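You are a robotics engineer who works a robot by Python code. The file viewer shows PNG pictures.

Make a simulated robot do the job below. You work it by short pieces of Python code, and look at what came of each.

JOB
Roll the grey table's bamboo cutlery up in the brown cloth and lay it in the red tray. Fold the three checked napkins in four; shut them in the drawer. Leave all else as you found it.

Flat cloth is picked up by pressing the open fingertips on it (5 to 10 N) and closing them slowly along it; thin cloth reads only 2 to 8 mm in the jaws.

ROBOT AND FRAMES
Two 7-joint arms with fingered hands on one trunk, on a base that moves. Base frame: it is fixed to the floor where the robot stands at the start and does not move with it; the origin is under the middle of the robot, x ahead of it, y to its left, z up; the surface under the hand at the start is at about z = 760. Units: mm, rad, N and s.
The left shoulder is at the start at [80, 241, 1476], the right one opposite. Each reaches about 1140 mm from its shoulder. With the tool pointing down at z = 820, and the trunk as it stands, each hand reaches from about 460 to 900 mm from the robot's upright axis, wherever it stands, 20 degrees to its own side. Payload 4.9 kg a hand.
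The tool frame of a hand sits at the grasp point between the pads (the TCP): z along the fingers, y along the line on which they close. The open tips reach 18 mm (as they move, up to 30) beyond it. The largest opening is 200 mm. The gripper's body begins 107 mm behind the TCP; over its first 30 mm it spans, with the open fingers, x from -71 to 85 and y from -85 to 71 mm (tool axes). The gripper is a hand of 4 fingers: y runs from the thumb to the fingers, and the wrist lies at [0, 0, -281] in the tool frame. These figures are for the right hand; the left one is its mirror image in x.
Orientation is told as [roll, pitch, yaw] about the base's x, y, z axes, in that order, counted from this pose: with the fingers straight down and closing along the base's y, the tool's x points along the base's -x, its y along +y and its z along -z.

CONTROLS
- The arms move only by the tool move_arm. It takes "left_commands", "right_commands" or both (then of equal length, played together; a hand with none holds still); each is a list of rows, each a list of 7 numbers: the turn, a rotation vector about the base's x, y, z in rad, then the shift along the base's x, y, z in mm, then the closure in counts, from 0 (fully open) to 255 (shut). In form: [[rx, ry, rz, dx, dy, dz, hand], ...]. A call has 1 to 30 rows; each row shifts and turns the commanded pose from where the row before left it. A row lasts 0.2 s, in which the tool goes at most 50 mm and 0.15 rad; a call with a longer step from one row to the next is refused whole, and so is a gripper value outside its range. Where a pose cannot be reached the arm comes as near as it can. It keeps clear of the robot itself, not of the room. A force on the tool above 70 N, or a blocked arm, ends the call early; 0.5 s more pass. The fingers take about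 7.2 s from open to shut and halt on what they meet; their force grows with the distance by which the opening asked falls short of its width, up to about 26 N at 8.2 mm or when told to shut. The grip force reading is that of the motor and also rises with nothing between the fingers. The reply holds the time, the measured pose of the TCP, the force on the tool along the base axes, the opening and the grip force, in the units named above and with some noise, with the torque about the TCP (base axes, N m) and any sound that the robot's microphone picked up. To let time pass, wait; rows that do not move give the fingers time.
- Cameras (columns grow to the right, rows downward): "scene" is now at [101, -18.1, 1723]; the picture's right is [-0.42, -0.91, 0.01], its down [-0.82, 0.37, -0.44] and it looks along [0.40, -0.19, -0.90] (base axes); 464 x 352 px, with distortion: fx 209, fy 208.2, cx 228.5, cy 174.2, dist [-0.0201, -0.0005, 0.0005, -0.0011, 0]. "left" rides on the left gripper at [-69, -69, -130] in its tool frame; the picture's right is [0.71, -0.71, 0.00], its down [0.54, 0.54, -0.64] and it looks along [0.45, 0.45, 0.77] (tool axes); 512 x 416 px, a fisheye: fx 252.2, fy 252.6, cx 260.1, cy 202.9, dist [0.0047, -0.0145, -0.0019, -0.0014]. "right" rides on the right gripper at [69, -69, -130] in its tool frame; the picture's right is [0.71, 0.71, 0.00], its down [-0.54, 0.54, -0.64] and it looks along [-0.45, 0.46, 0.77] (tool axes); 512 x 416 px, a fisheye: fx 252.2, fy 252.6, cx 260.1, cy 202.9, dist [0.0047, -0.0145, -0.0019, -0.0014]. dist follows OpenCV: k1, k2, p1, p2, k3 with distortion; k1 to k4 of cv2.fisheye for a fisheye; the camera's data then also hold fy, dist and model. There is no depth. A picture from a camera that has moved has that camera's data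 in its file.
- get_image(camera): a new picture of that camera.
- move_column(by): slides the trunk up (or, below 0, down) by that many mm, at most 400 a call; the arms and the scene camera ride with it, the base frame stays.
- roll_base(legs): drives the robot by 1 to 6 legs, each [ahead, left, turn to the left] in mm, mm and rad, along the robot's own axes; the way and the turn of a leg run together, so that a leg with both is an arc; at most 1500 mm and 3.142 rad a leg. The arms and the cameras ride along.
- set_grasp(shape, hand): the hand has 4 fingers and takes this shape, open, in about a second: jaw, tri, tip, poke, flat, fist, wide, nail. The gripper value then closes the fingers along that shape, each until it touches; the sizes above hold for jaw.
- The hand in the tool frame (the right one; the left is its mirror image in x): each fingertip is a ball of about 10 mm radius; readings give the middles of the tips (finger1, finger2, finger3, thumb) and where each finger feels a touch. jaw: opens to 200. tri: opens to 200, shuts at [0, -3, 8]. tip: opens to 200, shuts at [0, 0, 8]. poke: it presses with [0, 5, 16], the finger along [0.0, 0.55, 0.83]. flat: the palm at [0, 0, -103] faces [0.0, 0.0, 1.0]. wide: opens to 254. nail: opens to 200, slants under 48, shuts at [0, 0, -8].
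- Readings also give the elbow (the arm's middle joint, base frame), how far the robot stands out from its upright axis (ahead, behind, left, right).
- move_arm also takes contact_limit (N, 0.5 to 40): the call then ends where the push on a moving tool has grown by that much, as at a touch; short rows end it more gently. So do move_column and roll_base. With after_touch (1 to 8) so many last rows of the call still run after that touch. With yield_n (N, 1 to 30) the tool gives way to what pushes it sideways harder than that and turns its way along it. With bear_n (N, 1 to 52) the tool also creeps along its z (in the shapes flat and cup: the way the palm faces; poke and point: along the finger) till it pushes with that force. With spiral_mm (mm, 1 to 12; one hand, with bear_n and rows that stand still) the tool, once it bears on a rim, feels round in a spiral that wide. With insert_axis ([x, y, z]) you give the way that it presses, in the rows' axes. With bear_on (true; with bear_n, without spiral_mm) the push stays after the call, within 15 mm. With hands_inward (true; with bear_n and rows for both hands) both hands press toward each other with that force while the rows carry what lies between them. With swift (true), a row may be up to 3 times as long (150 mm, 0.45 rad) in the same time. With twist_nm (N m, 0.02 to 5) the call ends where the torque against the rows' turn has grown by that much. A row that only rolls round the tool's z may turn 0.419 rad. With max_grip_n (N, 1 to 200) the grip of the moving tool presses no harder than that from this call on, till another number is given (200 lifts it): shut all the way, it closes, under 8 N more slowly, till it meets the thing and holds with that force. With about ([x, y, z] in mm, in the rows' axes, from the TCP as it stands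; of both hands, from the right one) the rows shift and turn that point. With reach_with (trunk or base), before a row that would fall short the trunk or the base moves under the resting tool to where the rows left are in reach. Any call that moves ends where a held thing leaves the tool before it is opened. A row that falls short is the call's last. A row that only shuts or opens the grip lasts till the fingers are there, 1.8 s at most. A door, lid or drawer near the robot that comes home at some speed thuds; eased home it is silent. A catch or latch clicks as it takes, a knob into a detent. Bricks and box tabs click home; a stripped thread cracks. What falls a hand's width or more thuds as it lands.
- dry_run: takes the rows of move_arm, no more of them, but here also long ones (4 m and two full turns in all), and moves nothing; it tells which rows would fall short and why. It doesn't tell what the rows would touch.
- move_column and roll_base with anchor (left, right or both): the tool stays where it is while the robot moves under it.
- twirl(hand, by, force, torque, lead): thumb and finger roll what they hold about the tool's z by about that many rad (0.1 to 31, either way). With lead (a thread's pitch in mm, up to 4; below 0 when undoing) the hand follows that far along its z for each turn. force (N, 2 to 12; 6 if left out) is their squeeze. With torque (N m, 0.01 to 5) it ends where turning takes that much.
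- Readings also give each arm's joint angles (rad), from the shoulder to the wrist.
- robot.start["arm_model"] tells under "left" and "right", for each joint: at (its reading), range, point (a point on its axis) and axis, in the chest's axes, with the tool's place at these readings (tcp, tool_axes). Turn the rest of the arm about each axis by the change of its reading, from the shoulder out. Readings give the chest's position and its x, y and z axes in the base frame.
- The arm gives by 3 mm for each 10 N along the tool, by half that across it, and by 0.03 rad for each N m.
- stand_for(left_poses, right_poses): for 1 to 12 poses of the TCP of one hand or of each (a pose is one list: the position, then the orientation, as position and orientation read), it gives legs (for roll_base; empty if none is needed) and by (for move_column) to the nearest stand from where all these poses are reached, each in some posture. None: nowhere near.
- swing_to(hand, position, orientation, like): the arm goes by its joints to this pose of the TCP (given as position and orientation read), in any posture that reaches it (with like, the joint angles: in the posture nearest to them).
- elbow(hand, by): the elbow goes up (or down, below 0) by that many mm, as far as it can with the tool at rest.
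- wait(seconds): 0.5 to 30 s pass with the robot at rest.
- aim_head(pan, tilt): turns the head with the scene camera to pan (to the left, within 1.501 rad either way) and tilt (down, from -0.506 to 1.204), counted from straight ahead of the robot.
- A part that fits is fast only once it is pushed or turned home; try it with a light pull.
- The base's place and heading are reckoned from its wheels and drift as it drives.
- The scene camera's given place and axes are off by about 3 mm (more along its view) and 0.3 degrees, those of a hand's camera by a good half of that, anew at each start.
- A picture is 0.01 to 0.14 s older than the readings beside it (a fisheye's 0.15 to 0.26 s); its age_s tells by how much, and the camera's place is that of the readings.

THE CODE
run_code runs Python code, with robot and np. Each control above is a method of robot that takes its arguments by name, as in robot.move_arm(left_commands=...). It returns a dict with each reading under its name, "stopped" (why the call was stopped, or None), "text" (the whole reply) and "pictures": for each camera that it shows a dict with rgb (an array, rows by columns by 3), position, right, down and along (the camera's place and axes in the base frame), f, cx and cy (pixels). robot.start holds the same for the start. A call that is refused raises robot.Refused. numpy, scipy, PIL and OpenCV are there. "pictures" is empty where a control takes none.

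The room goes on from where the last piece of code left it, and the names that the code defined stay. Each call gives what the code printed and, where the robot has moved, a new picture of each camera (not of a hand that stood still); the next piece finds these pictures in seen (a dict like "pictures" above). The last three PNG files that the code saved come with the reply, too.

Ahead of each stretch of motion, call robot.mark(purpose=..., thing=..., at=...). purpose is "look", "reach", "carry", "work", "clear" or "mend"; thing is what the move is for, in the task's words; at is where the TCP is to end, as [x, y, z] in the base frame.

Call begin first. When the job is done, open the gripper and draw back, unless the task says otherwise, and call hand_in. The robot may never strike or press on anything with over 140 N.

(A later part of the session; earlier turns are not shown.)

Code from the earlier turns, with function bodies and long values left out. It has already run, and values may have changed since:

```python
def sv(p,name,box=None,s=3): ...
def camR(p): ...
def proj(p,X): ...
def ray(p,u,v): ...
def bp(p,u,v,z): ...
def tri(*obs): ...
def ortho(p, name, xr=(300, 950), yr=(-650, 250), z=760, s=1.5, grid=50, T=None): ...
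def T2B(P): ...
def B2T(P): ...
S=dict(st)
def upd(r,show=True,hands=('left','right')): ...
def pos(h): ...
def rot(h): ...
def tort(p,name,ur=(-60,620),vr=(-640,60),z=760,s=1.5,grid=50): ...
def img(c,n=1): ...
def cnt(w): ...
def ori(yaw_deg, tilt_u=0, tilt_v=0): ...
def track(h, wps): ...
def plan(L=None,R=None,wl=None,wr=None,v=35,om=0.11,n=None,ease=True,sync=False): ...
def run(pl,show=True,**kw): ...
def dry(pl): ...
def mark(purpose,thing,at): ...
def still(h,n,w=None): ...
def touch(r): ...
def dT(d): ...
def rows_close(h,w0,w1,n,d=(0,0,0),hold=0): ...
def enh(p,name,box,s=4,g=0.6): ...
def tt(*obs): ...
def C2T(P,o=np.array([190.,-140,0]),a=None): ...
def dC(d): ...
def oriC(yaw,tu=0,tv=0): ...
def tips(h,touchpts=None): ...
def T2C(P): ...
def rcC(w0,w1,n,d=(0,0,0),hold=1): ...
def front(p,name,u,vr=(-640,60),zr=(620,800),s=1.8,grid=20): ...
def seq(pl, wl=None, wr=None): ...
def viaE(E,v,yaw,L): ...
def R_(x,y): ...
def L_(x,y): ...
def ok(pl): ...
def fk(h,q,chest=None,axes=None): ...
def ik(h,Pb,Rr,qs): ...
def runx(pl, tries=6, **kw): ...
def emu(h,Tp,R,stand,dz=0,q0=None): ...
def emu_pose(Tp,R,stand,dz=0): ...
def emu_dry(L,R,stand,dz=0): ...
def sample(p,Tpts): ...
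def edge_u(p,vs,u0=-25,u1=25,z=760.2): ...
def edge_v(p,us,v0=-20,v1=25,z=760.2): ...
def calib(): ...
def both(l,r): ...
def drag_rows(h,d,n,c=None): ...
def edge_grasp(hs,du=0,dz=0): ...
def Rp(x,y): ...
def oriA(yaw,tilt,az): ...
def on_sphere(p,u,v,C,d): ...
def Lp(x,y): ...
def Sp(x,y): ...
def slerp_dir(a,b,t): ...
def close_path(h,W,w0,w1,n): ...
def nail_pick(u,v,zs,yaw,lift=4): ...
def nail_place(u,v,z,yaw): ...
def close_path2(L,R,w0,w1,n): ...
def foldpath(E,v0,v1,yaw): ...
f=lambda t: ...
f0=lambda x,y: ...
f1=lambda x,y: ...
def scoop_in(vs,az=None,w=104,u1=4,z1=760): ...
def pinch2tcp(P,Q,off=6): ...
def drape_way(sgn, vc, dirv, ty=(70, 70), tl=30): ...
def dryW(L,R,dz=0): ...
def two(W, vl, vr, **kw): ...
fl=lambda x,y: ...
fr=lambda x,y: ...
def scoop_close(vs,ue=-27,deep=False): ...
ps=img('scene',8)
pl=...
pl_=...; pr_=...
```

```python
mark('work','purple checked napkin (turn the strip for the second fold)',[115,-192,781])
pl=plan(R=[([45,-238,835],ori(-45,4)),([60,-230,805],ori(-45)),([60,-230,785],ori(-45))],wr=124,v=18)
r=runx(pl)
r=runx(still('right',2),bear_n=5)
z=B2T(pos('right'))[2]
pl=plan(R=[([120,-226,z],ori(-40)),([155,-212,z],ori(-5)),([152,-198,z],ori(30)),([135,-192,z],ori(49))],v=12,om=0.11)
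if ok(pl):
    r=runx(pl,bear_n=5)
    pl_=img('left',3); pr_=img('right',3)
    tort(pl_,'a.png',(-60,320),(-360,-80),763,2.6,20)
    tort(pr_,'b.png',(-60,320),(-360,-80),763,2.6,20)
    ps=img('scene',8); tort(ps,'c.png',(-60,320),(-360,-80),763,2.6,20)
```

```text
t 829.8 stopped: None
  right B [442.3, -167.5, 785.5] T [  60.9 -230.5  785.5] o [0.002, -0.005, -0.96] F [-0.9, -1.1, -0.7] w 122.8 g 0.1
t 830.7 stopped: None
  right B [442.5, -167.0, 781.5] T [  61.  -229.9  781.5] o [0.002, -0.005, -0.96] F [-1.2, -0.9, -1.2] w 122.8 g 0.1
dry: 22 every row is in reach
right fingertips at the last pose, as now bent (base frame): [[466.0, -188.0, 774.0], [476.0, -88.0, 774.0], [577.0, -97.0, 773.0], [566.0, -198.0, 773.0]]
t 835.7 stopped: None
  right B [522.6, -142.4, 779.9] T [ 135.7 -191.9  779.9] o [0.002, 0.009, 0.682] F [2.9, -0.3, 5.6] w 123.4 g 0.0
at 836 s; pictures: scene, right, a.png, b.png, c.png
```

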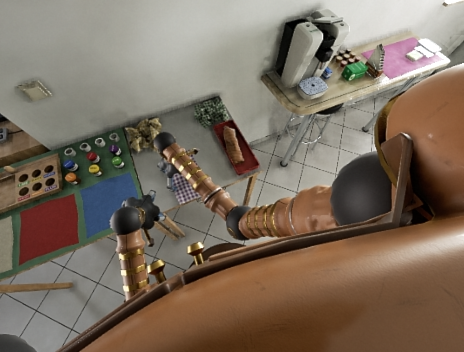

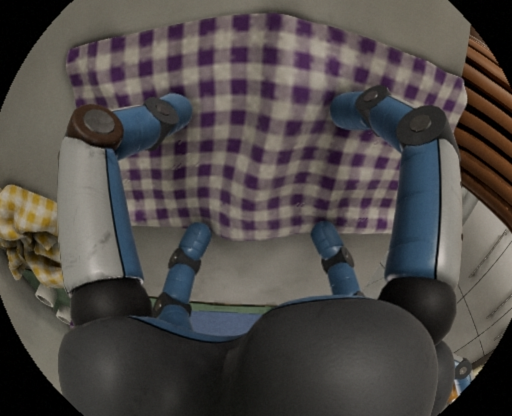

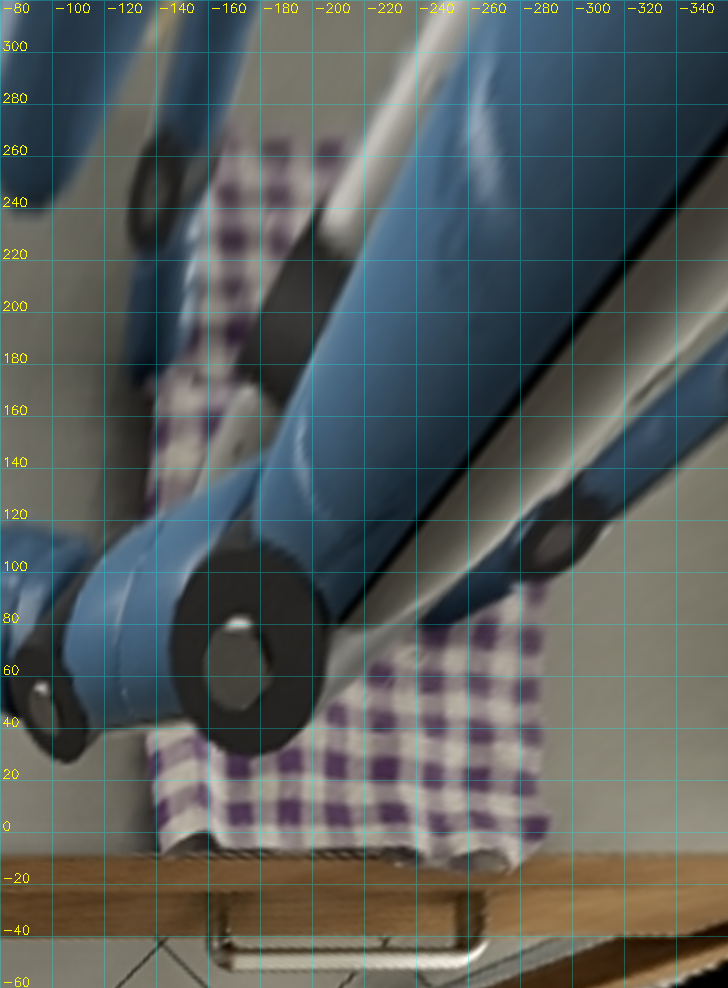

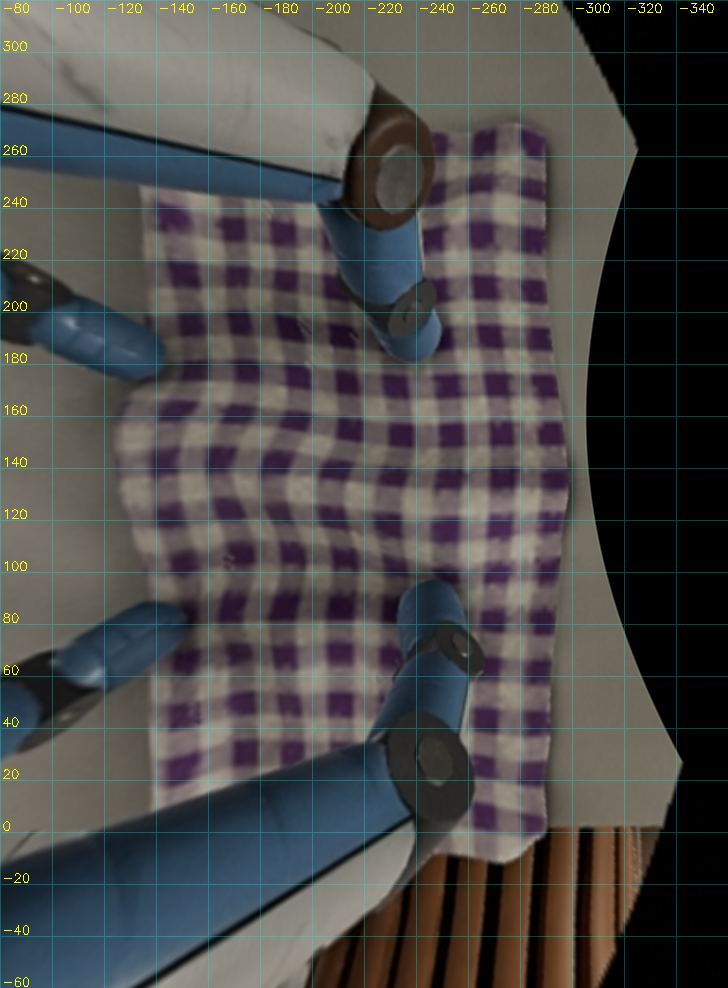

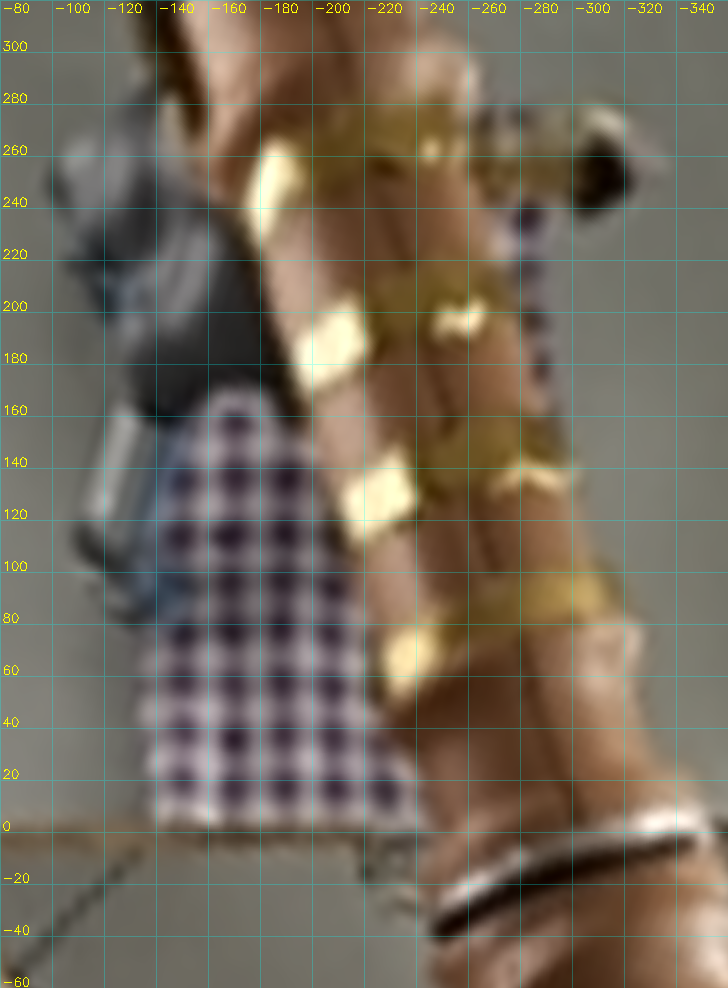

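```python
p=B2T(pos('right'))
pl=plan(R=[([p[0]-2,p[1],p[2]+2.5],ori(49,3.5)),([p[0]-27,p[1],p[2]+2.5],ori(49,3.5))],v=8,om=0.035)
r=runx(pl,bear_n=4)
vS=-221
mark('reach','purple checked napkin (short end of the strip)',[-26,vS,779])
pl=plan(L=[([-15,-50,875],ori(-135,26)),([-22,-130,855],ori(-135,28)),([-24,vS,828],ori(-135,30))],R=[([108,-194,815],ori(46,3)),([150,-330,880],ori(10,5)),([165,-440,905],ori(-20,6))],wl=104,v=24,om=0.125,sync=True)
if ok(pl):
    r=runx(pl)
    pr_=img('right',3); pl_=img('left',3)
    enh(pl_,'a.png',(60,20,460,240),2.6,0.7); tort(pr_,'b.png',(-60,320),(-360,-80),763,2.6,20)
    ps=img('scene',8); tort(ps,'c.png',(-60,320),(-360,-80),763,2.6,20)
```

```text
t 837.8 stopped: None
  right B [495.4, -138.0, 783.6] T [ 108.1 -192.3  783.6] o [-0.042, -0.04, 0.684] F [2.4, -2.9, 7.2] w 123.8 g 0.2
dry: 15 every row is in reach
left fingertips at the last pose, as now bent (base frame): [[336.0, -168.0, 807.0], [384.0, -177.0, 835.0], [394.0, -121.0, 835.0], [345.0, -113.0, 807.0]]
right fingertips at the last pose, as now bent (base frame): [[446.0, -356.0, 886.0], [544.0, -330.0, 895.0], [570.0, -427.0, 902.0], [474.0, -453.0, 892.0]]
t 841.3 stopped: None
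  left B [360.9, -144.6, 828.3] T [ -23.2 -221.9  828.3] o [0.389, 0.363, -2.457] F [1.0, 1.2, -4.1] w 103.6 g 0.0
  right B [508.2, -391.9, 902.4] T [ 164.4 -440.2  902.4] o [0.031, -0.1, -0.525] F [1.1, -0.6, -1.3] w 124.1 g 0.0
at 841 s; pictures: scene, right, left, a.png, b.png, c.png
```

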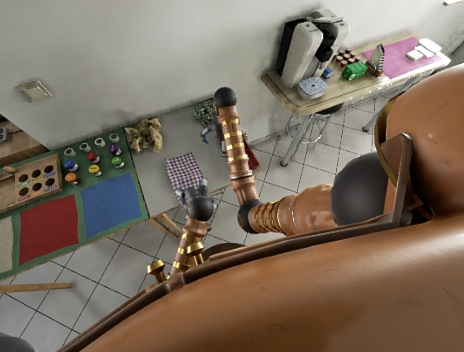

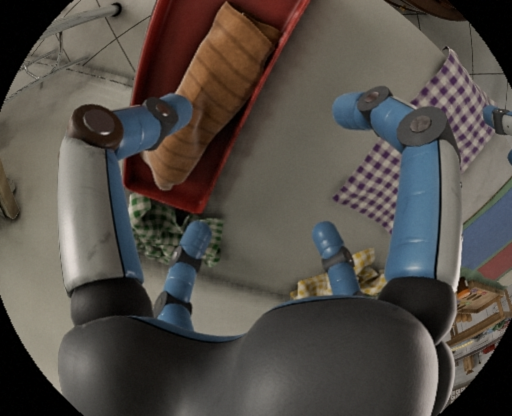

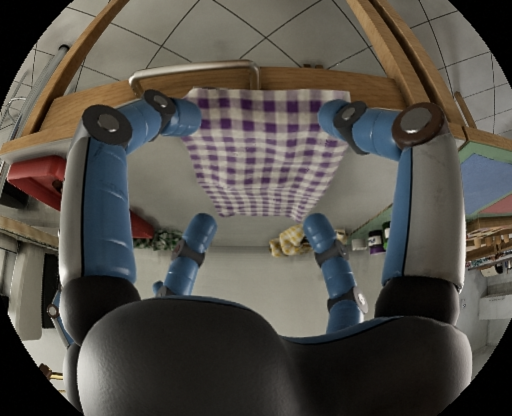

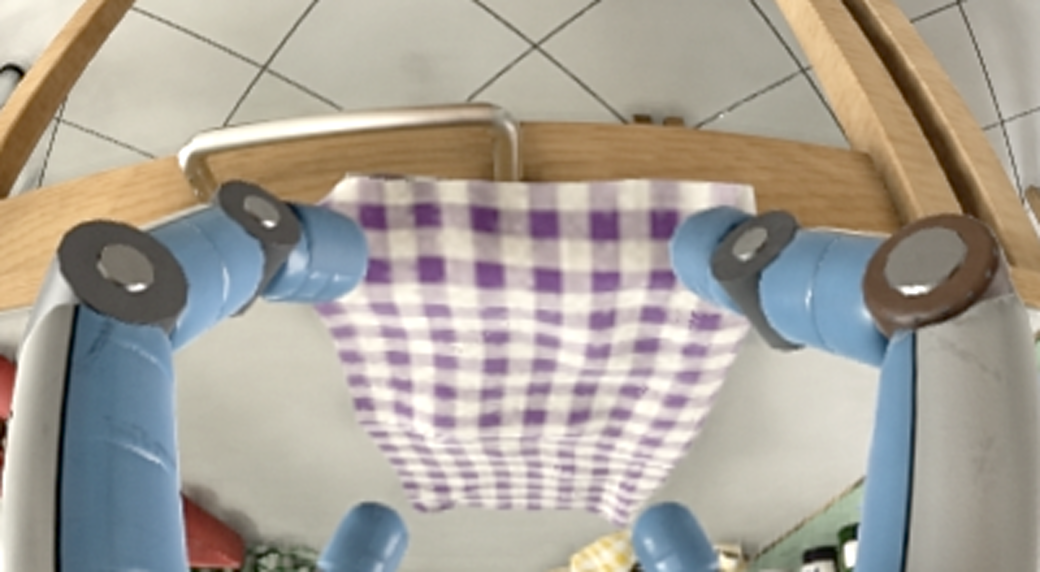

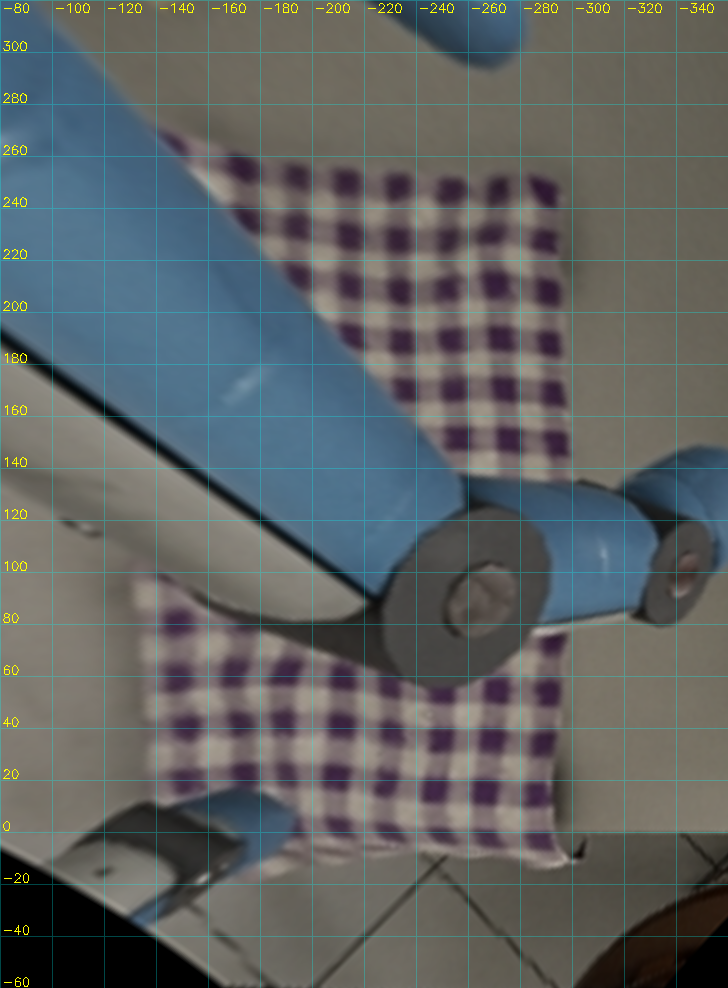

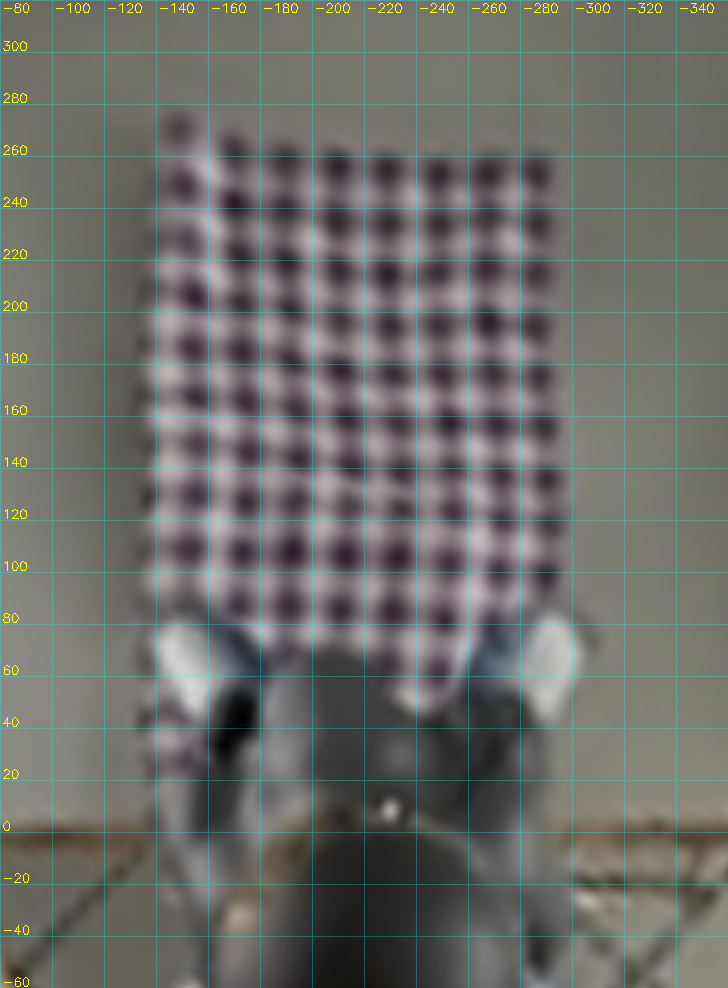

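```python
vs={'left':vS}
pl=scoop_in(vs,z1=756)
if ok(pl):
    r=runx(pl)
    pl_=img('left',2); enh(pl_,'a.png',(60,40,460,330),2.5,0.7)
```

```text
dry: 12 every row is in reach
left fingertips at the last pose, as now bent (base frame): [[358.0, -187.0, 717.0], [414.0, -197.0, 784.0], [429.0, -111.0, 784.0], [374.0, -101.0, 717.0]]
t 844.0 stopped: None
  left B [387.5, -147.6, 755.8] T [   3.5 -220.3  755.8] o [0.695, 0.571, -2.319] F [2.6, -0.1, -3.5] w 103.6 g 0.0
at 844 s; pictures: scene, left, a.png
```

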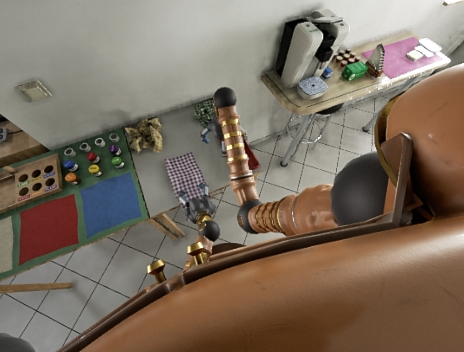

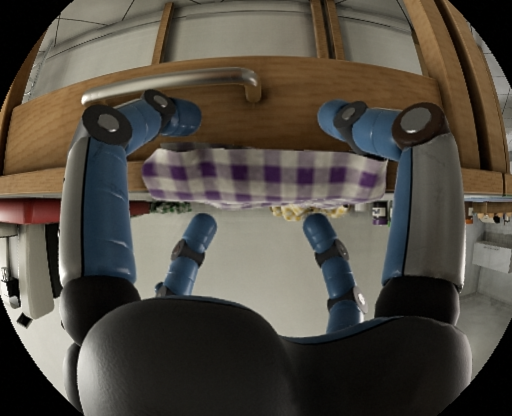

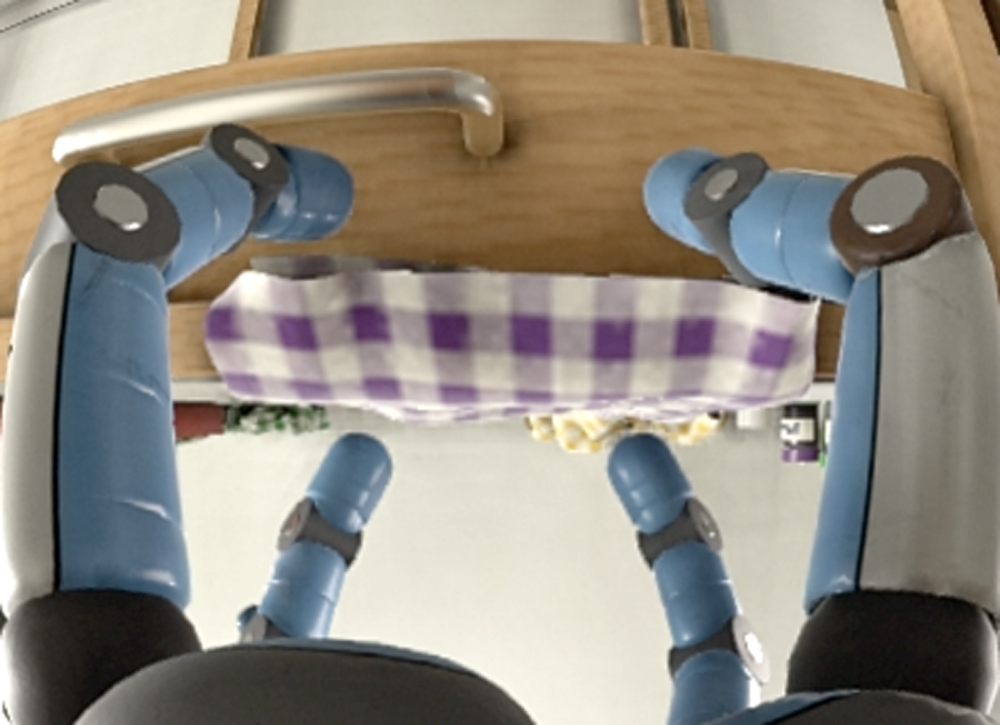

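```python
r=runx(scoop_close(vs,ue=-27,deep=False),max_grip_n=12)
print(S['left_fingertips'])
pl_=img('left',2); enh(pl_,'a.png',(110,100,410,260),3.3,0.6)
```

```text
t 848.5 stopped: None
  left B [357.9, -143.4, 778.8] T [ -26.4 -221.2  778.8] o [0.696, 0.569, -2.319] F [0.7, -2.3, -0.6] w 23.8 g 11.8
[[-12.8, -0.5, 1.8], [1.3, 12.5, 2.8], [12.3, 0.6, 2.1], [0.2, -14.5, 3.8]]
at 848 s; pictures: scene, left, a.png
```

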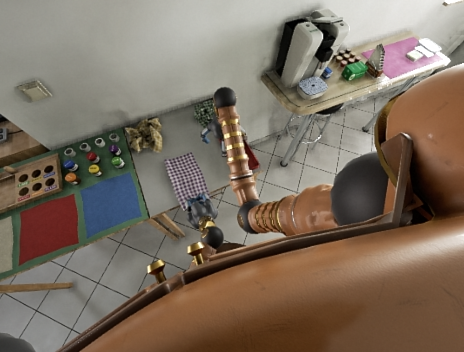

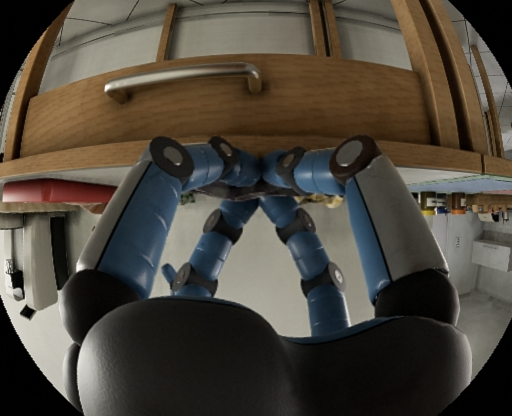

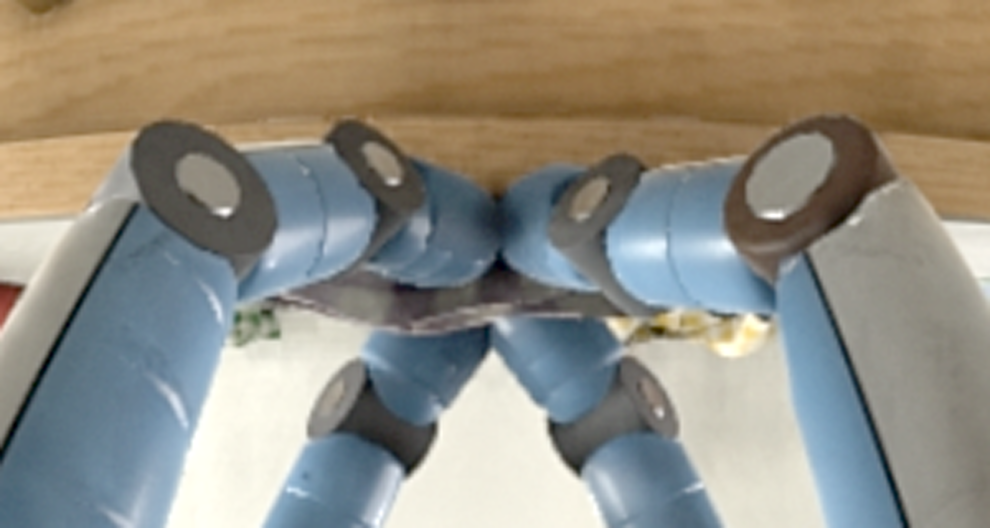

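```python
mark('work','purple checked napkin (second fold)',[226,-219,790])
E=[(0,812,44),(38,850,33),(78,868,23),(120,870,13),(165,852,3),(198,820,-5)]
pl=plan(L=foldpath(E,vS,-219,-135),v=19)
if ok(pl):
    r=runx(pl)
    pl_=img('left',3); pr_=img('right',3)
    tort(pl_,'a.png',(60,300),(-340,-100),768,3.6,20)
    enh(pr_,'b.png',(300,60,512,260),4.6,0.7)
    ps=img('scene',8); tort(ps,'c.png',(60,300),(-340,-100),768,3.6,20)
```

```text
dry: 17 every row is in reach
left fingertips at the last pose, as now bent (base frame): [[569.0, -186.0, 826.0], [588.0, -190.0, 824.0], [590.0, -174.0, 824.0], [572.0, -168.0, 825.0]]
t 852.3 stopped: None
  left B [579.8, -179.5, 827.9] T [ 198.4 -218.6  827.9] o [-0.063, -0.058, -2.527] F [0.7, 0.0, -2.3] w 19.8 g 11.7
at 853 s; pictures: scene, left, a.png, b.png, c.png
```

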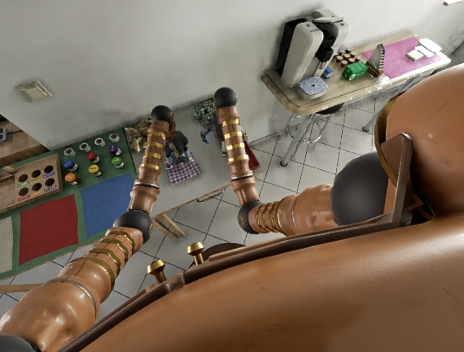

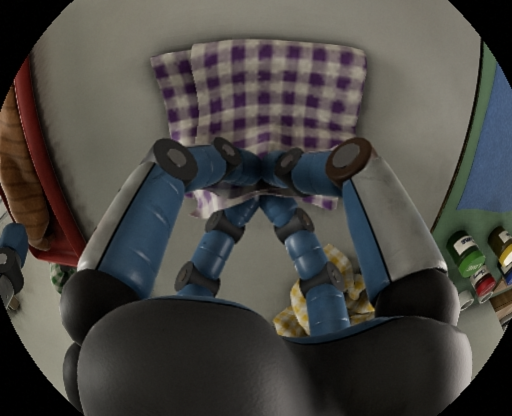

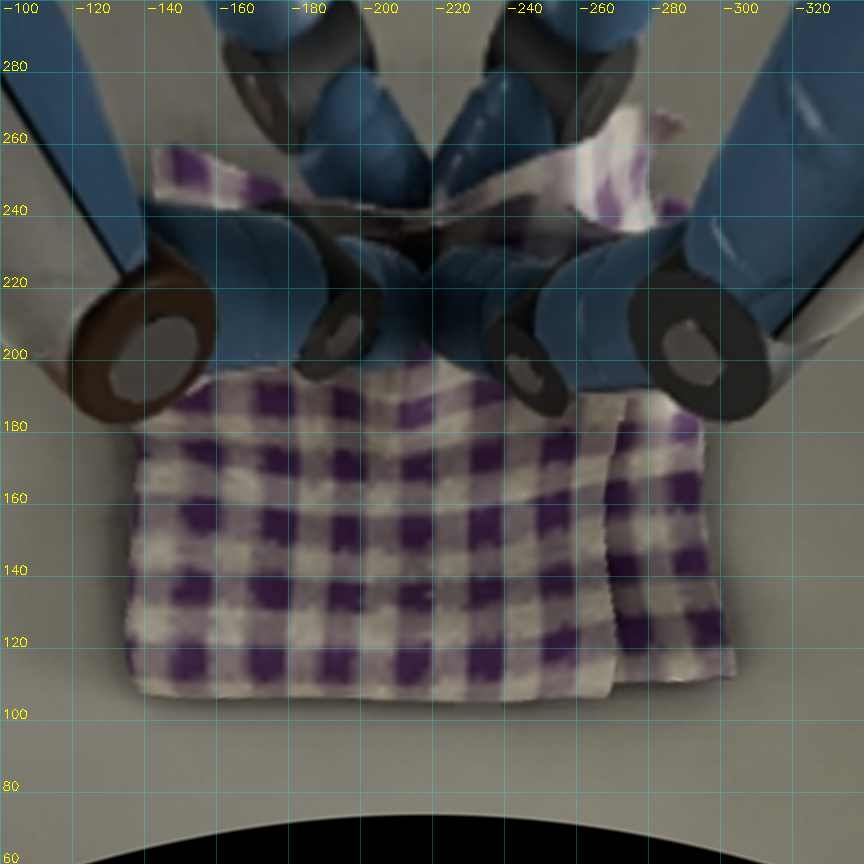

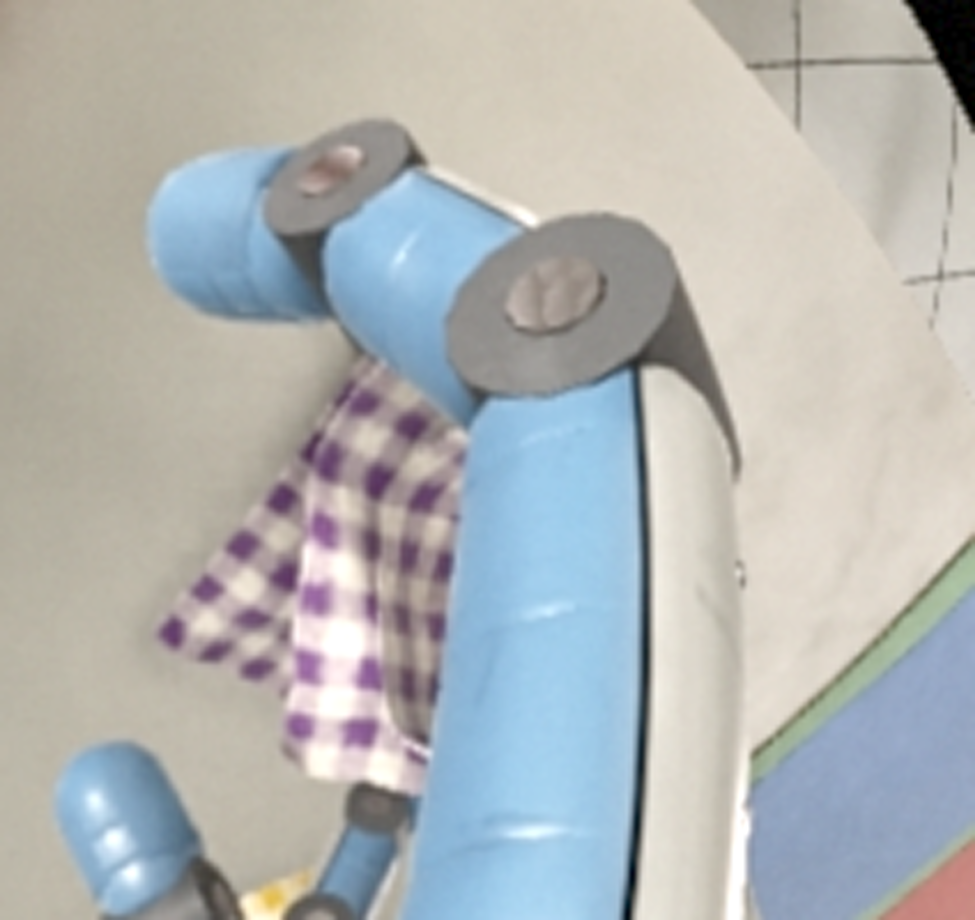

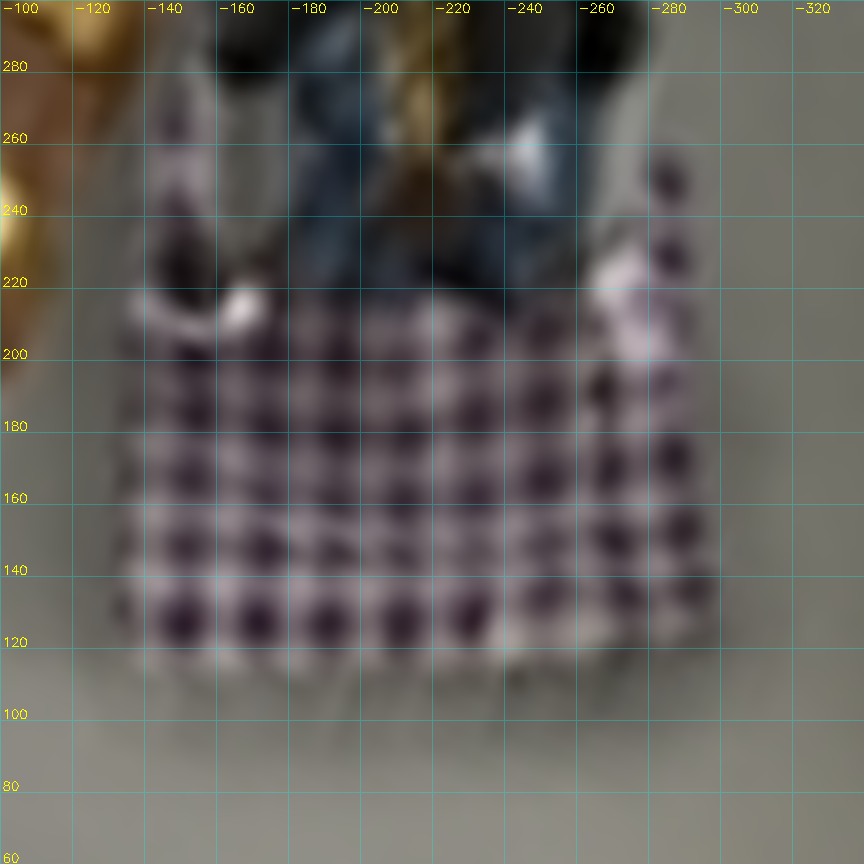

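```python
pl=plan(L=[([216,-219,805],ori(-135,-8)),([226,-219,791],ori(-135,-9))],v=10)
r=runx(pl)
mark('clear','purple checked napkin',[230,-219,850])
r=runx({'left_commands':rows_close('left',20,60,8,(8,0,10))})
pl=plan(L=[([236,-219,830],ori(-135,-4)),([195,-218,858],ori(-135,2))],wl=104,v=14)
r=runx(pl)
pl_=img('left',4); pr_=img('right',3)
tort(pl_,'a.png',(60,300),(-340,-100),768,3.6,20)
enh(pr_,'b.png',(300,60,512,260),4.6,0.7)
enh(pl_,'c.png',(120,20,400,240),3.6,0.7)
```

```text
t 854.5 stopped: None
  left B [607.7, -185.0, 790.7] T [ 226.8 -219.2  790.7] o [-0.11, -0.11, -2.522] F [2.0, 0.1, -1.5] w 19.8 g 12.2
t 856.5 stopped: None
  left B [615.7, -187.2, 800.8] T [ 235.1 -220.   800.8] o [-0.11, -0.11, -2.522] F [1.5, -0.7, -2.1] w 60.4 g 0.1
t 858.6 stopped: None
  left B [575.8, -177.5, 858.4] T [ 194.1 -217.3  858.4] o [0.021, 0.021, -2.532] F [2.1, 0.4, -3.6] w 104.0 g 0.1
at 859 s; pictures: scene, left, a.png, b.png, c.png
```

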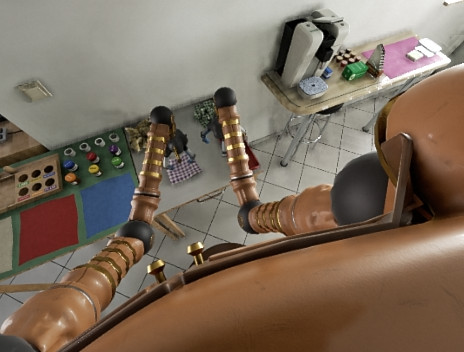

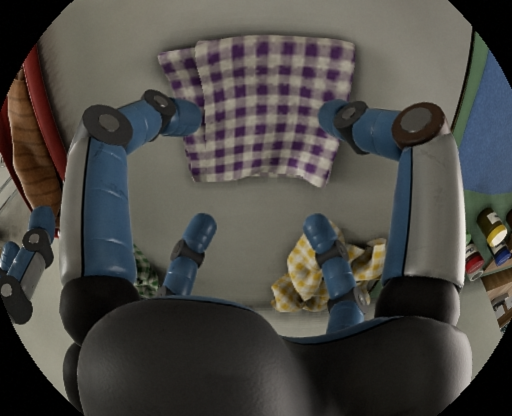

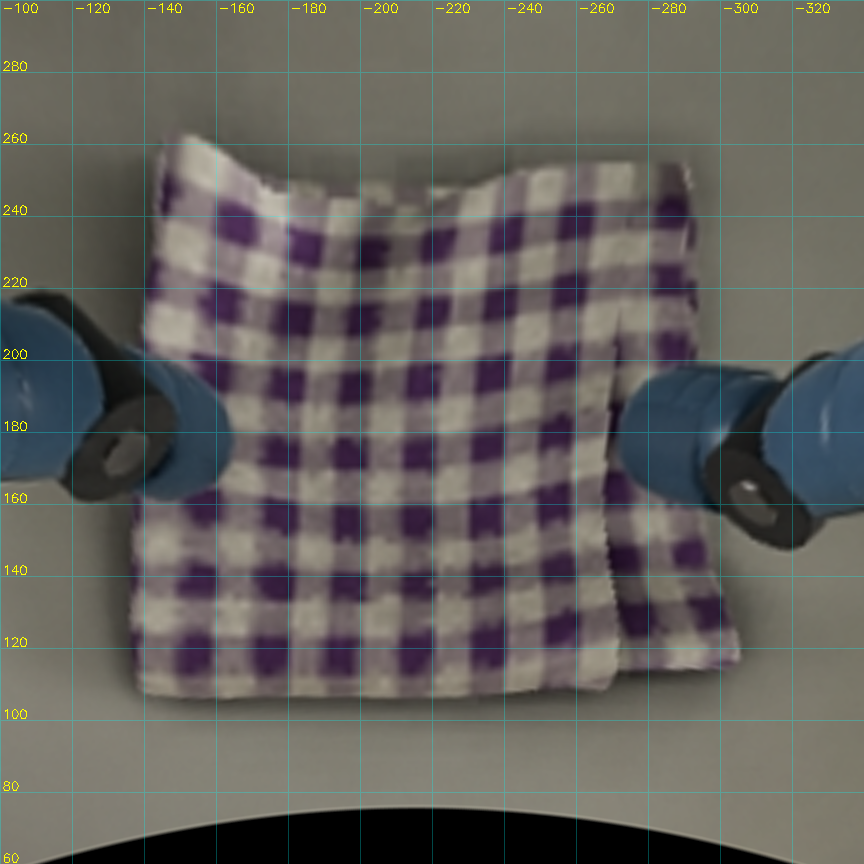

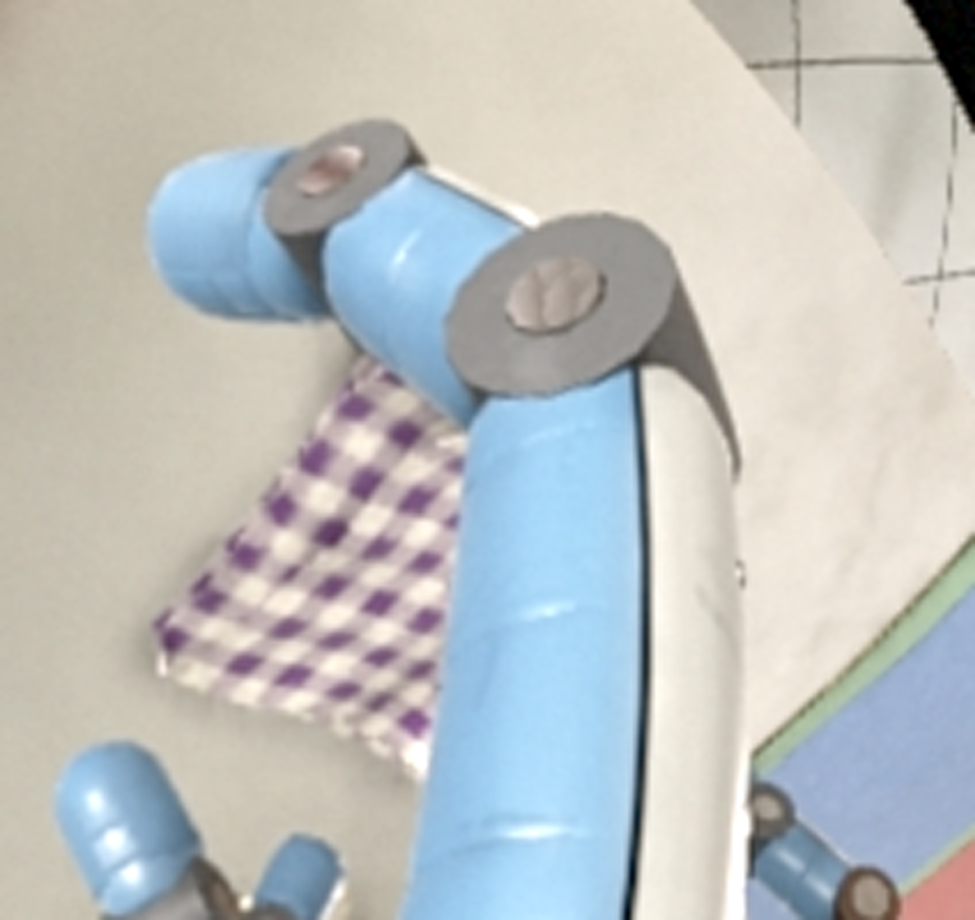

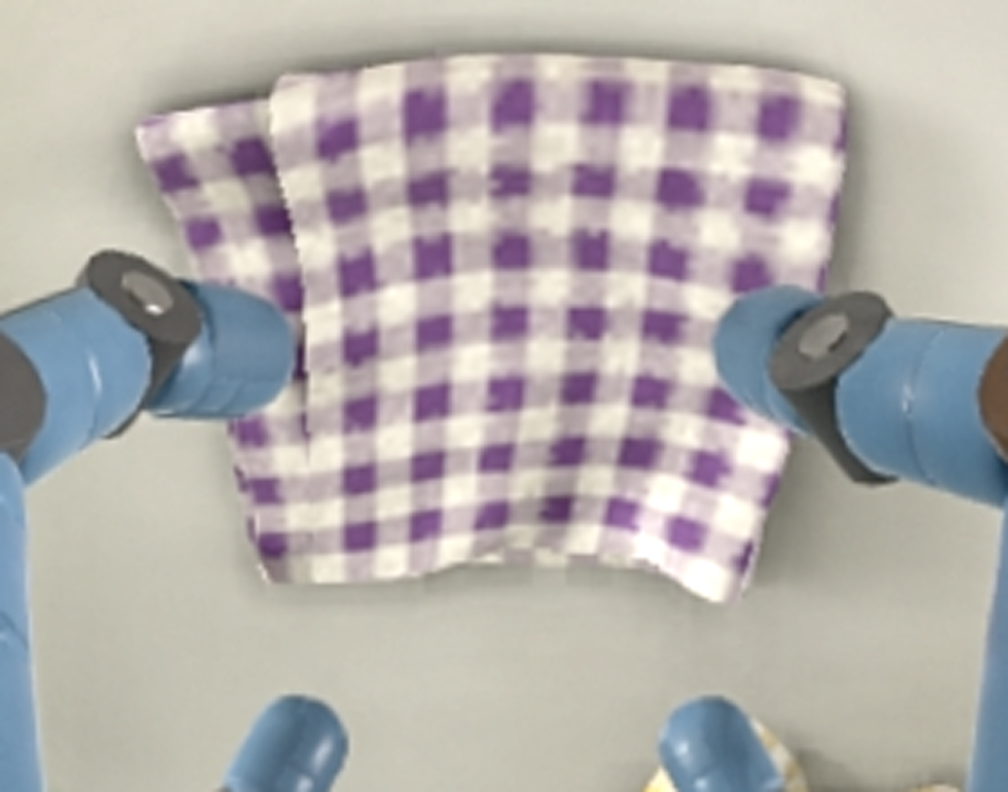

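```python
mark('carry','folded purple napkin (slide it to the back of the table)',[419,-268,793])
pl=plan(L=[([215,-140,915],ori(-135,6)),([262,-20,950],ori(-135,10))],R=[([165,-350,905],ori(-32,12)),([165,-216,885],ori(-45,20))],wl=104,wr=70,v=22,sync=True)
if ok(pl):
    r=runx(pl)
    r=robot.move_column(by=-60); upd(r)
    r=runx(plan(R=[([166,-213,800],ori(-45,20))],v=12))
    r=runx(still('right',3),bear_n=3.5)
    z=B2T(pos('right'))[2]
    pl=plan(R=[([290,-262,z],None),([420,-268,z],None)],v=16)
    if ok(pl):
        r=runx(pl,bear_n=3.5)
    pl_=img('left',6); pr_=img('right',3)
    enh(pr_,'a.png',(60,20,460,300),2.5,0.7)
    tort(pl_,'b.png',(260,590),(-260,40),768,3,20)
    enh(pl_,'c.png',(150,80,370,250),4.6,0.7)
```

```text
dry: 13 every row is in reach
left fingertips at the last pose, as now bent (base frame): [[629.0, -30.0, 934.0], [713.0, -46.0, 950.0], [728.0, 40.0, 950.0], [643.0, 55.0, 934.0]]
right fingertips at the last pose, as now bent (base frame): [[512.0, -113.0, 859.0], [606.0, -130.0, 893.0], [588.0, -229.0, 895.0], [495.0, -213.0, 860.0]]
t 862.3 stopped: None
  left B [676.6, 5.0, 950.6] T [262.  -20.2 950.6] o [0.126, 0.126, -2.524] F [1.6, 0.2, -3.0] w 104.0 g 0.1
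  right B [547.4, -170.7, 884.4] T [ 165.  -215.5  884.4] o [0.25, -0.25, -0.99] F [1.4, -1.8, -0.4] w 69.3 g 0.1
t 863.6 stopped: None
  left B [676.6, 4.3, 890.5] T [262.1 -20.9 890.5] o [0.126, 0.126, -2.524] F [0.6, -1.1, -1.1] w 104.0 g 0.0
  right B [547.0, -171.1, 824.6] T [ 164.6 -216.   824.6] o [0.251, -0.25, -0.99] F [1.4, -0.5, -1.2] w 69.3 g 0.1
t 865.2 stopped: None
  right B [549.4, -168.7, 799.3] T [ 166.6 -213.2  799.3] o [0.25, -0.25, -0.99] F [1.5, -0.2, -0.9] w 69.3 g 0.1
t 866.2 stopped: None
  right B [551.0, -168.8, 795.0] T [ 168.2 -213.   795. ] o [0.25, -0.25, -0.99] F [0.5, -1.4, -0.7] w 69.3 g 0.0
dry: 19 every row is in reach
right fingertips at the last pose, as now bent (base frame): [[768.0, -230.0, 777.0], [826.0, -241.0, 799.0], [816.0, -303.0, 799.0], [758.0, -292.0, 777.0]]
t 870.4 stopped: None
  right B [790.7, -266.8, 791.3] T [ 421.2 -268.3  791.3] o [0.25, -0.242, -0.988] F [-0.7, -1.2, 0.5] w 71.6 g 0.1
at 870 s; pictures: scene, right, left, a.png, b.png, c.png
```

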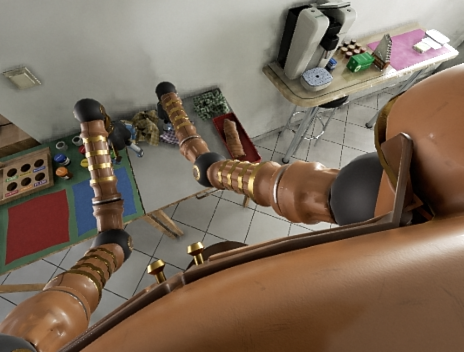

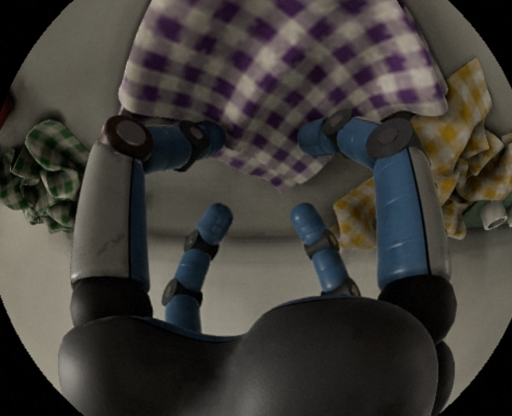

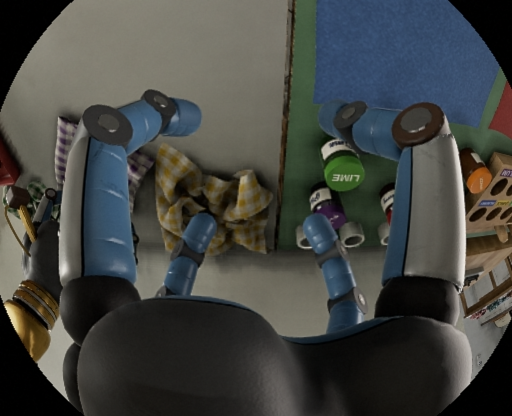

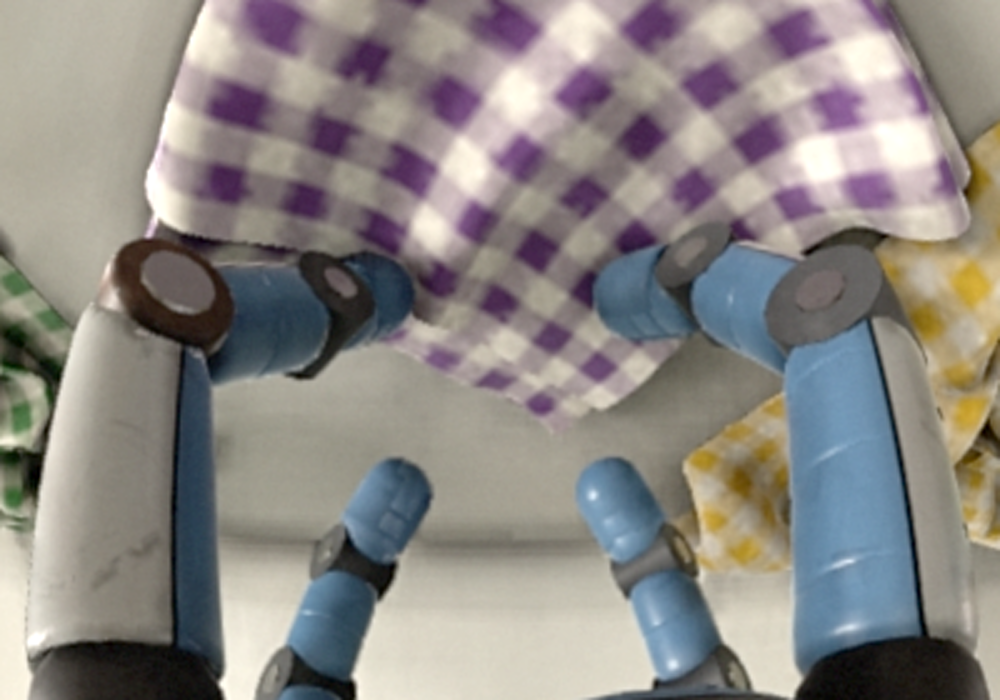

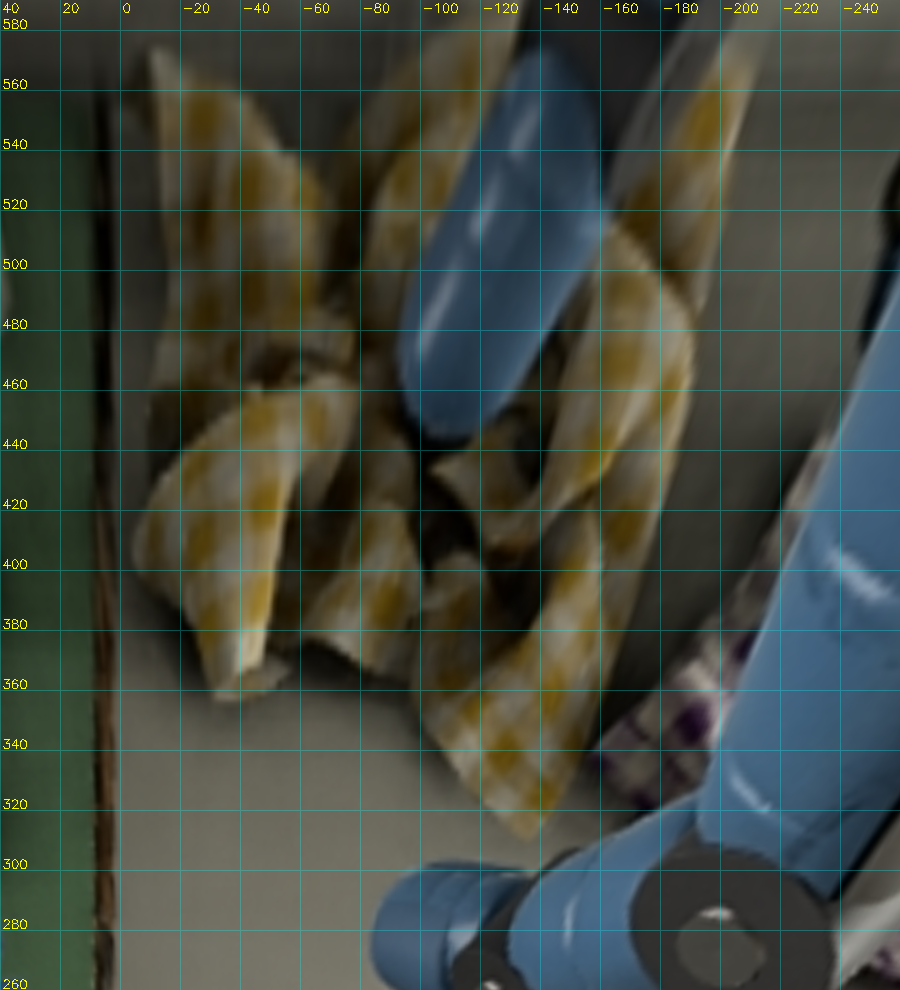

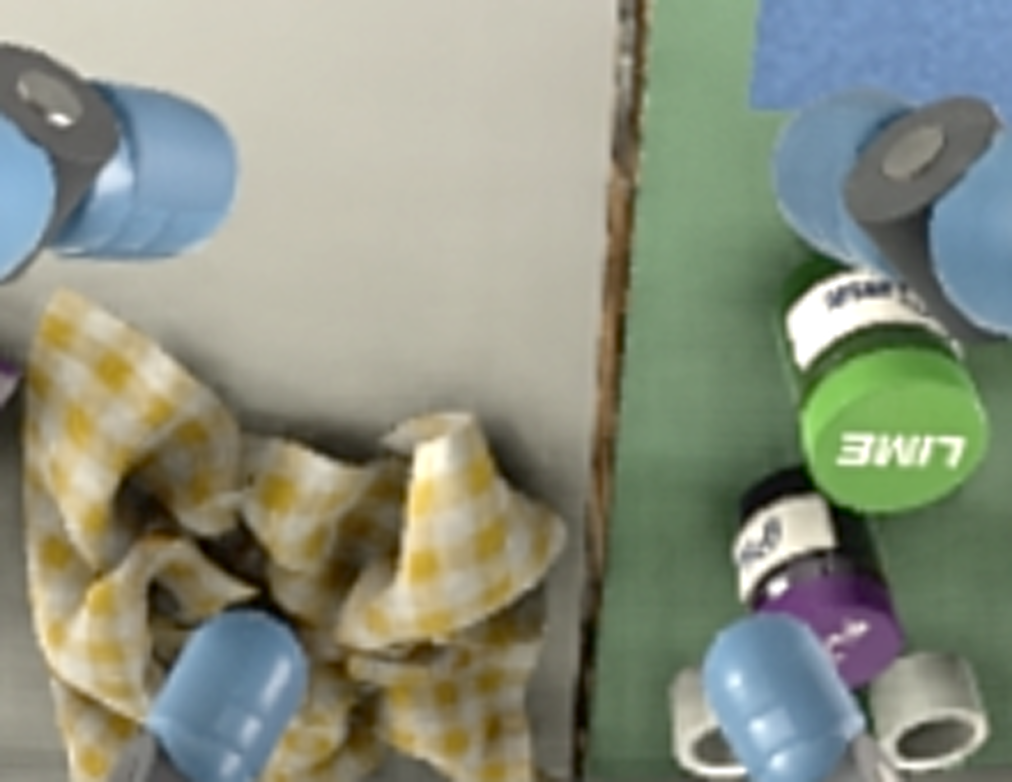

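```python
print(B2T(pos('right')), B2T(pos('left')))
```

```text
[ 421.17252812 -268.30510908  791.3       ] [262.22474108 -20.9741547  889.9       ]
at 870 s; pictures: none, as the robot has not moved
```

```python
ps=img('scene',4); pr=img('right',2); pl_=img('left',2)
tort(ps,'a.png',ur=(-30,620),vr=(-640,60),z=762,s=1.5)
enh(pr,'b.png',(0,0,512,416),s=2)
enh(pl_,'c.png',(0,0,512,416),s=2)
```

```text
at 870 s; pictures: a.png, b.png, c.png
```

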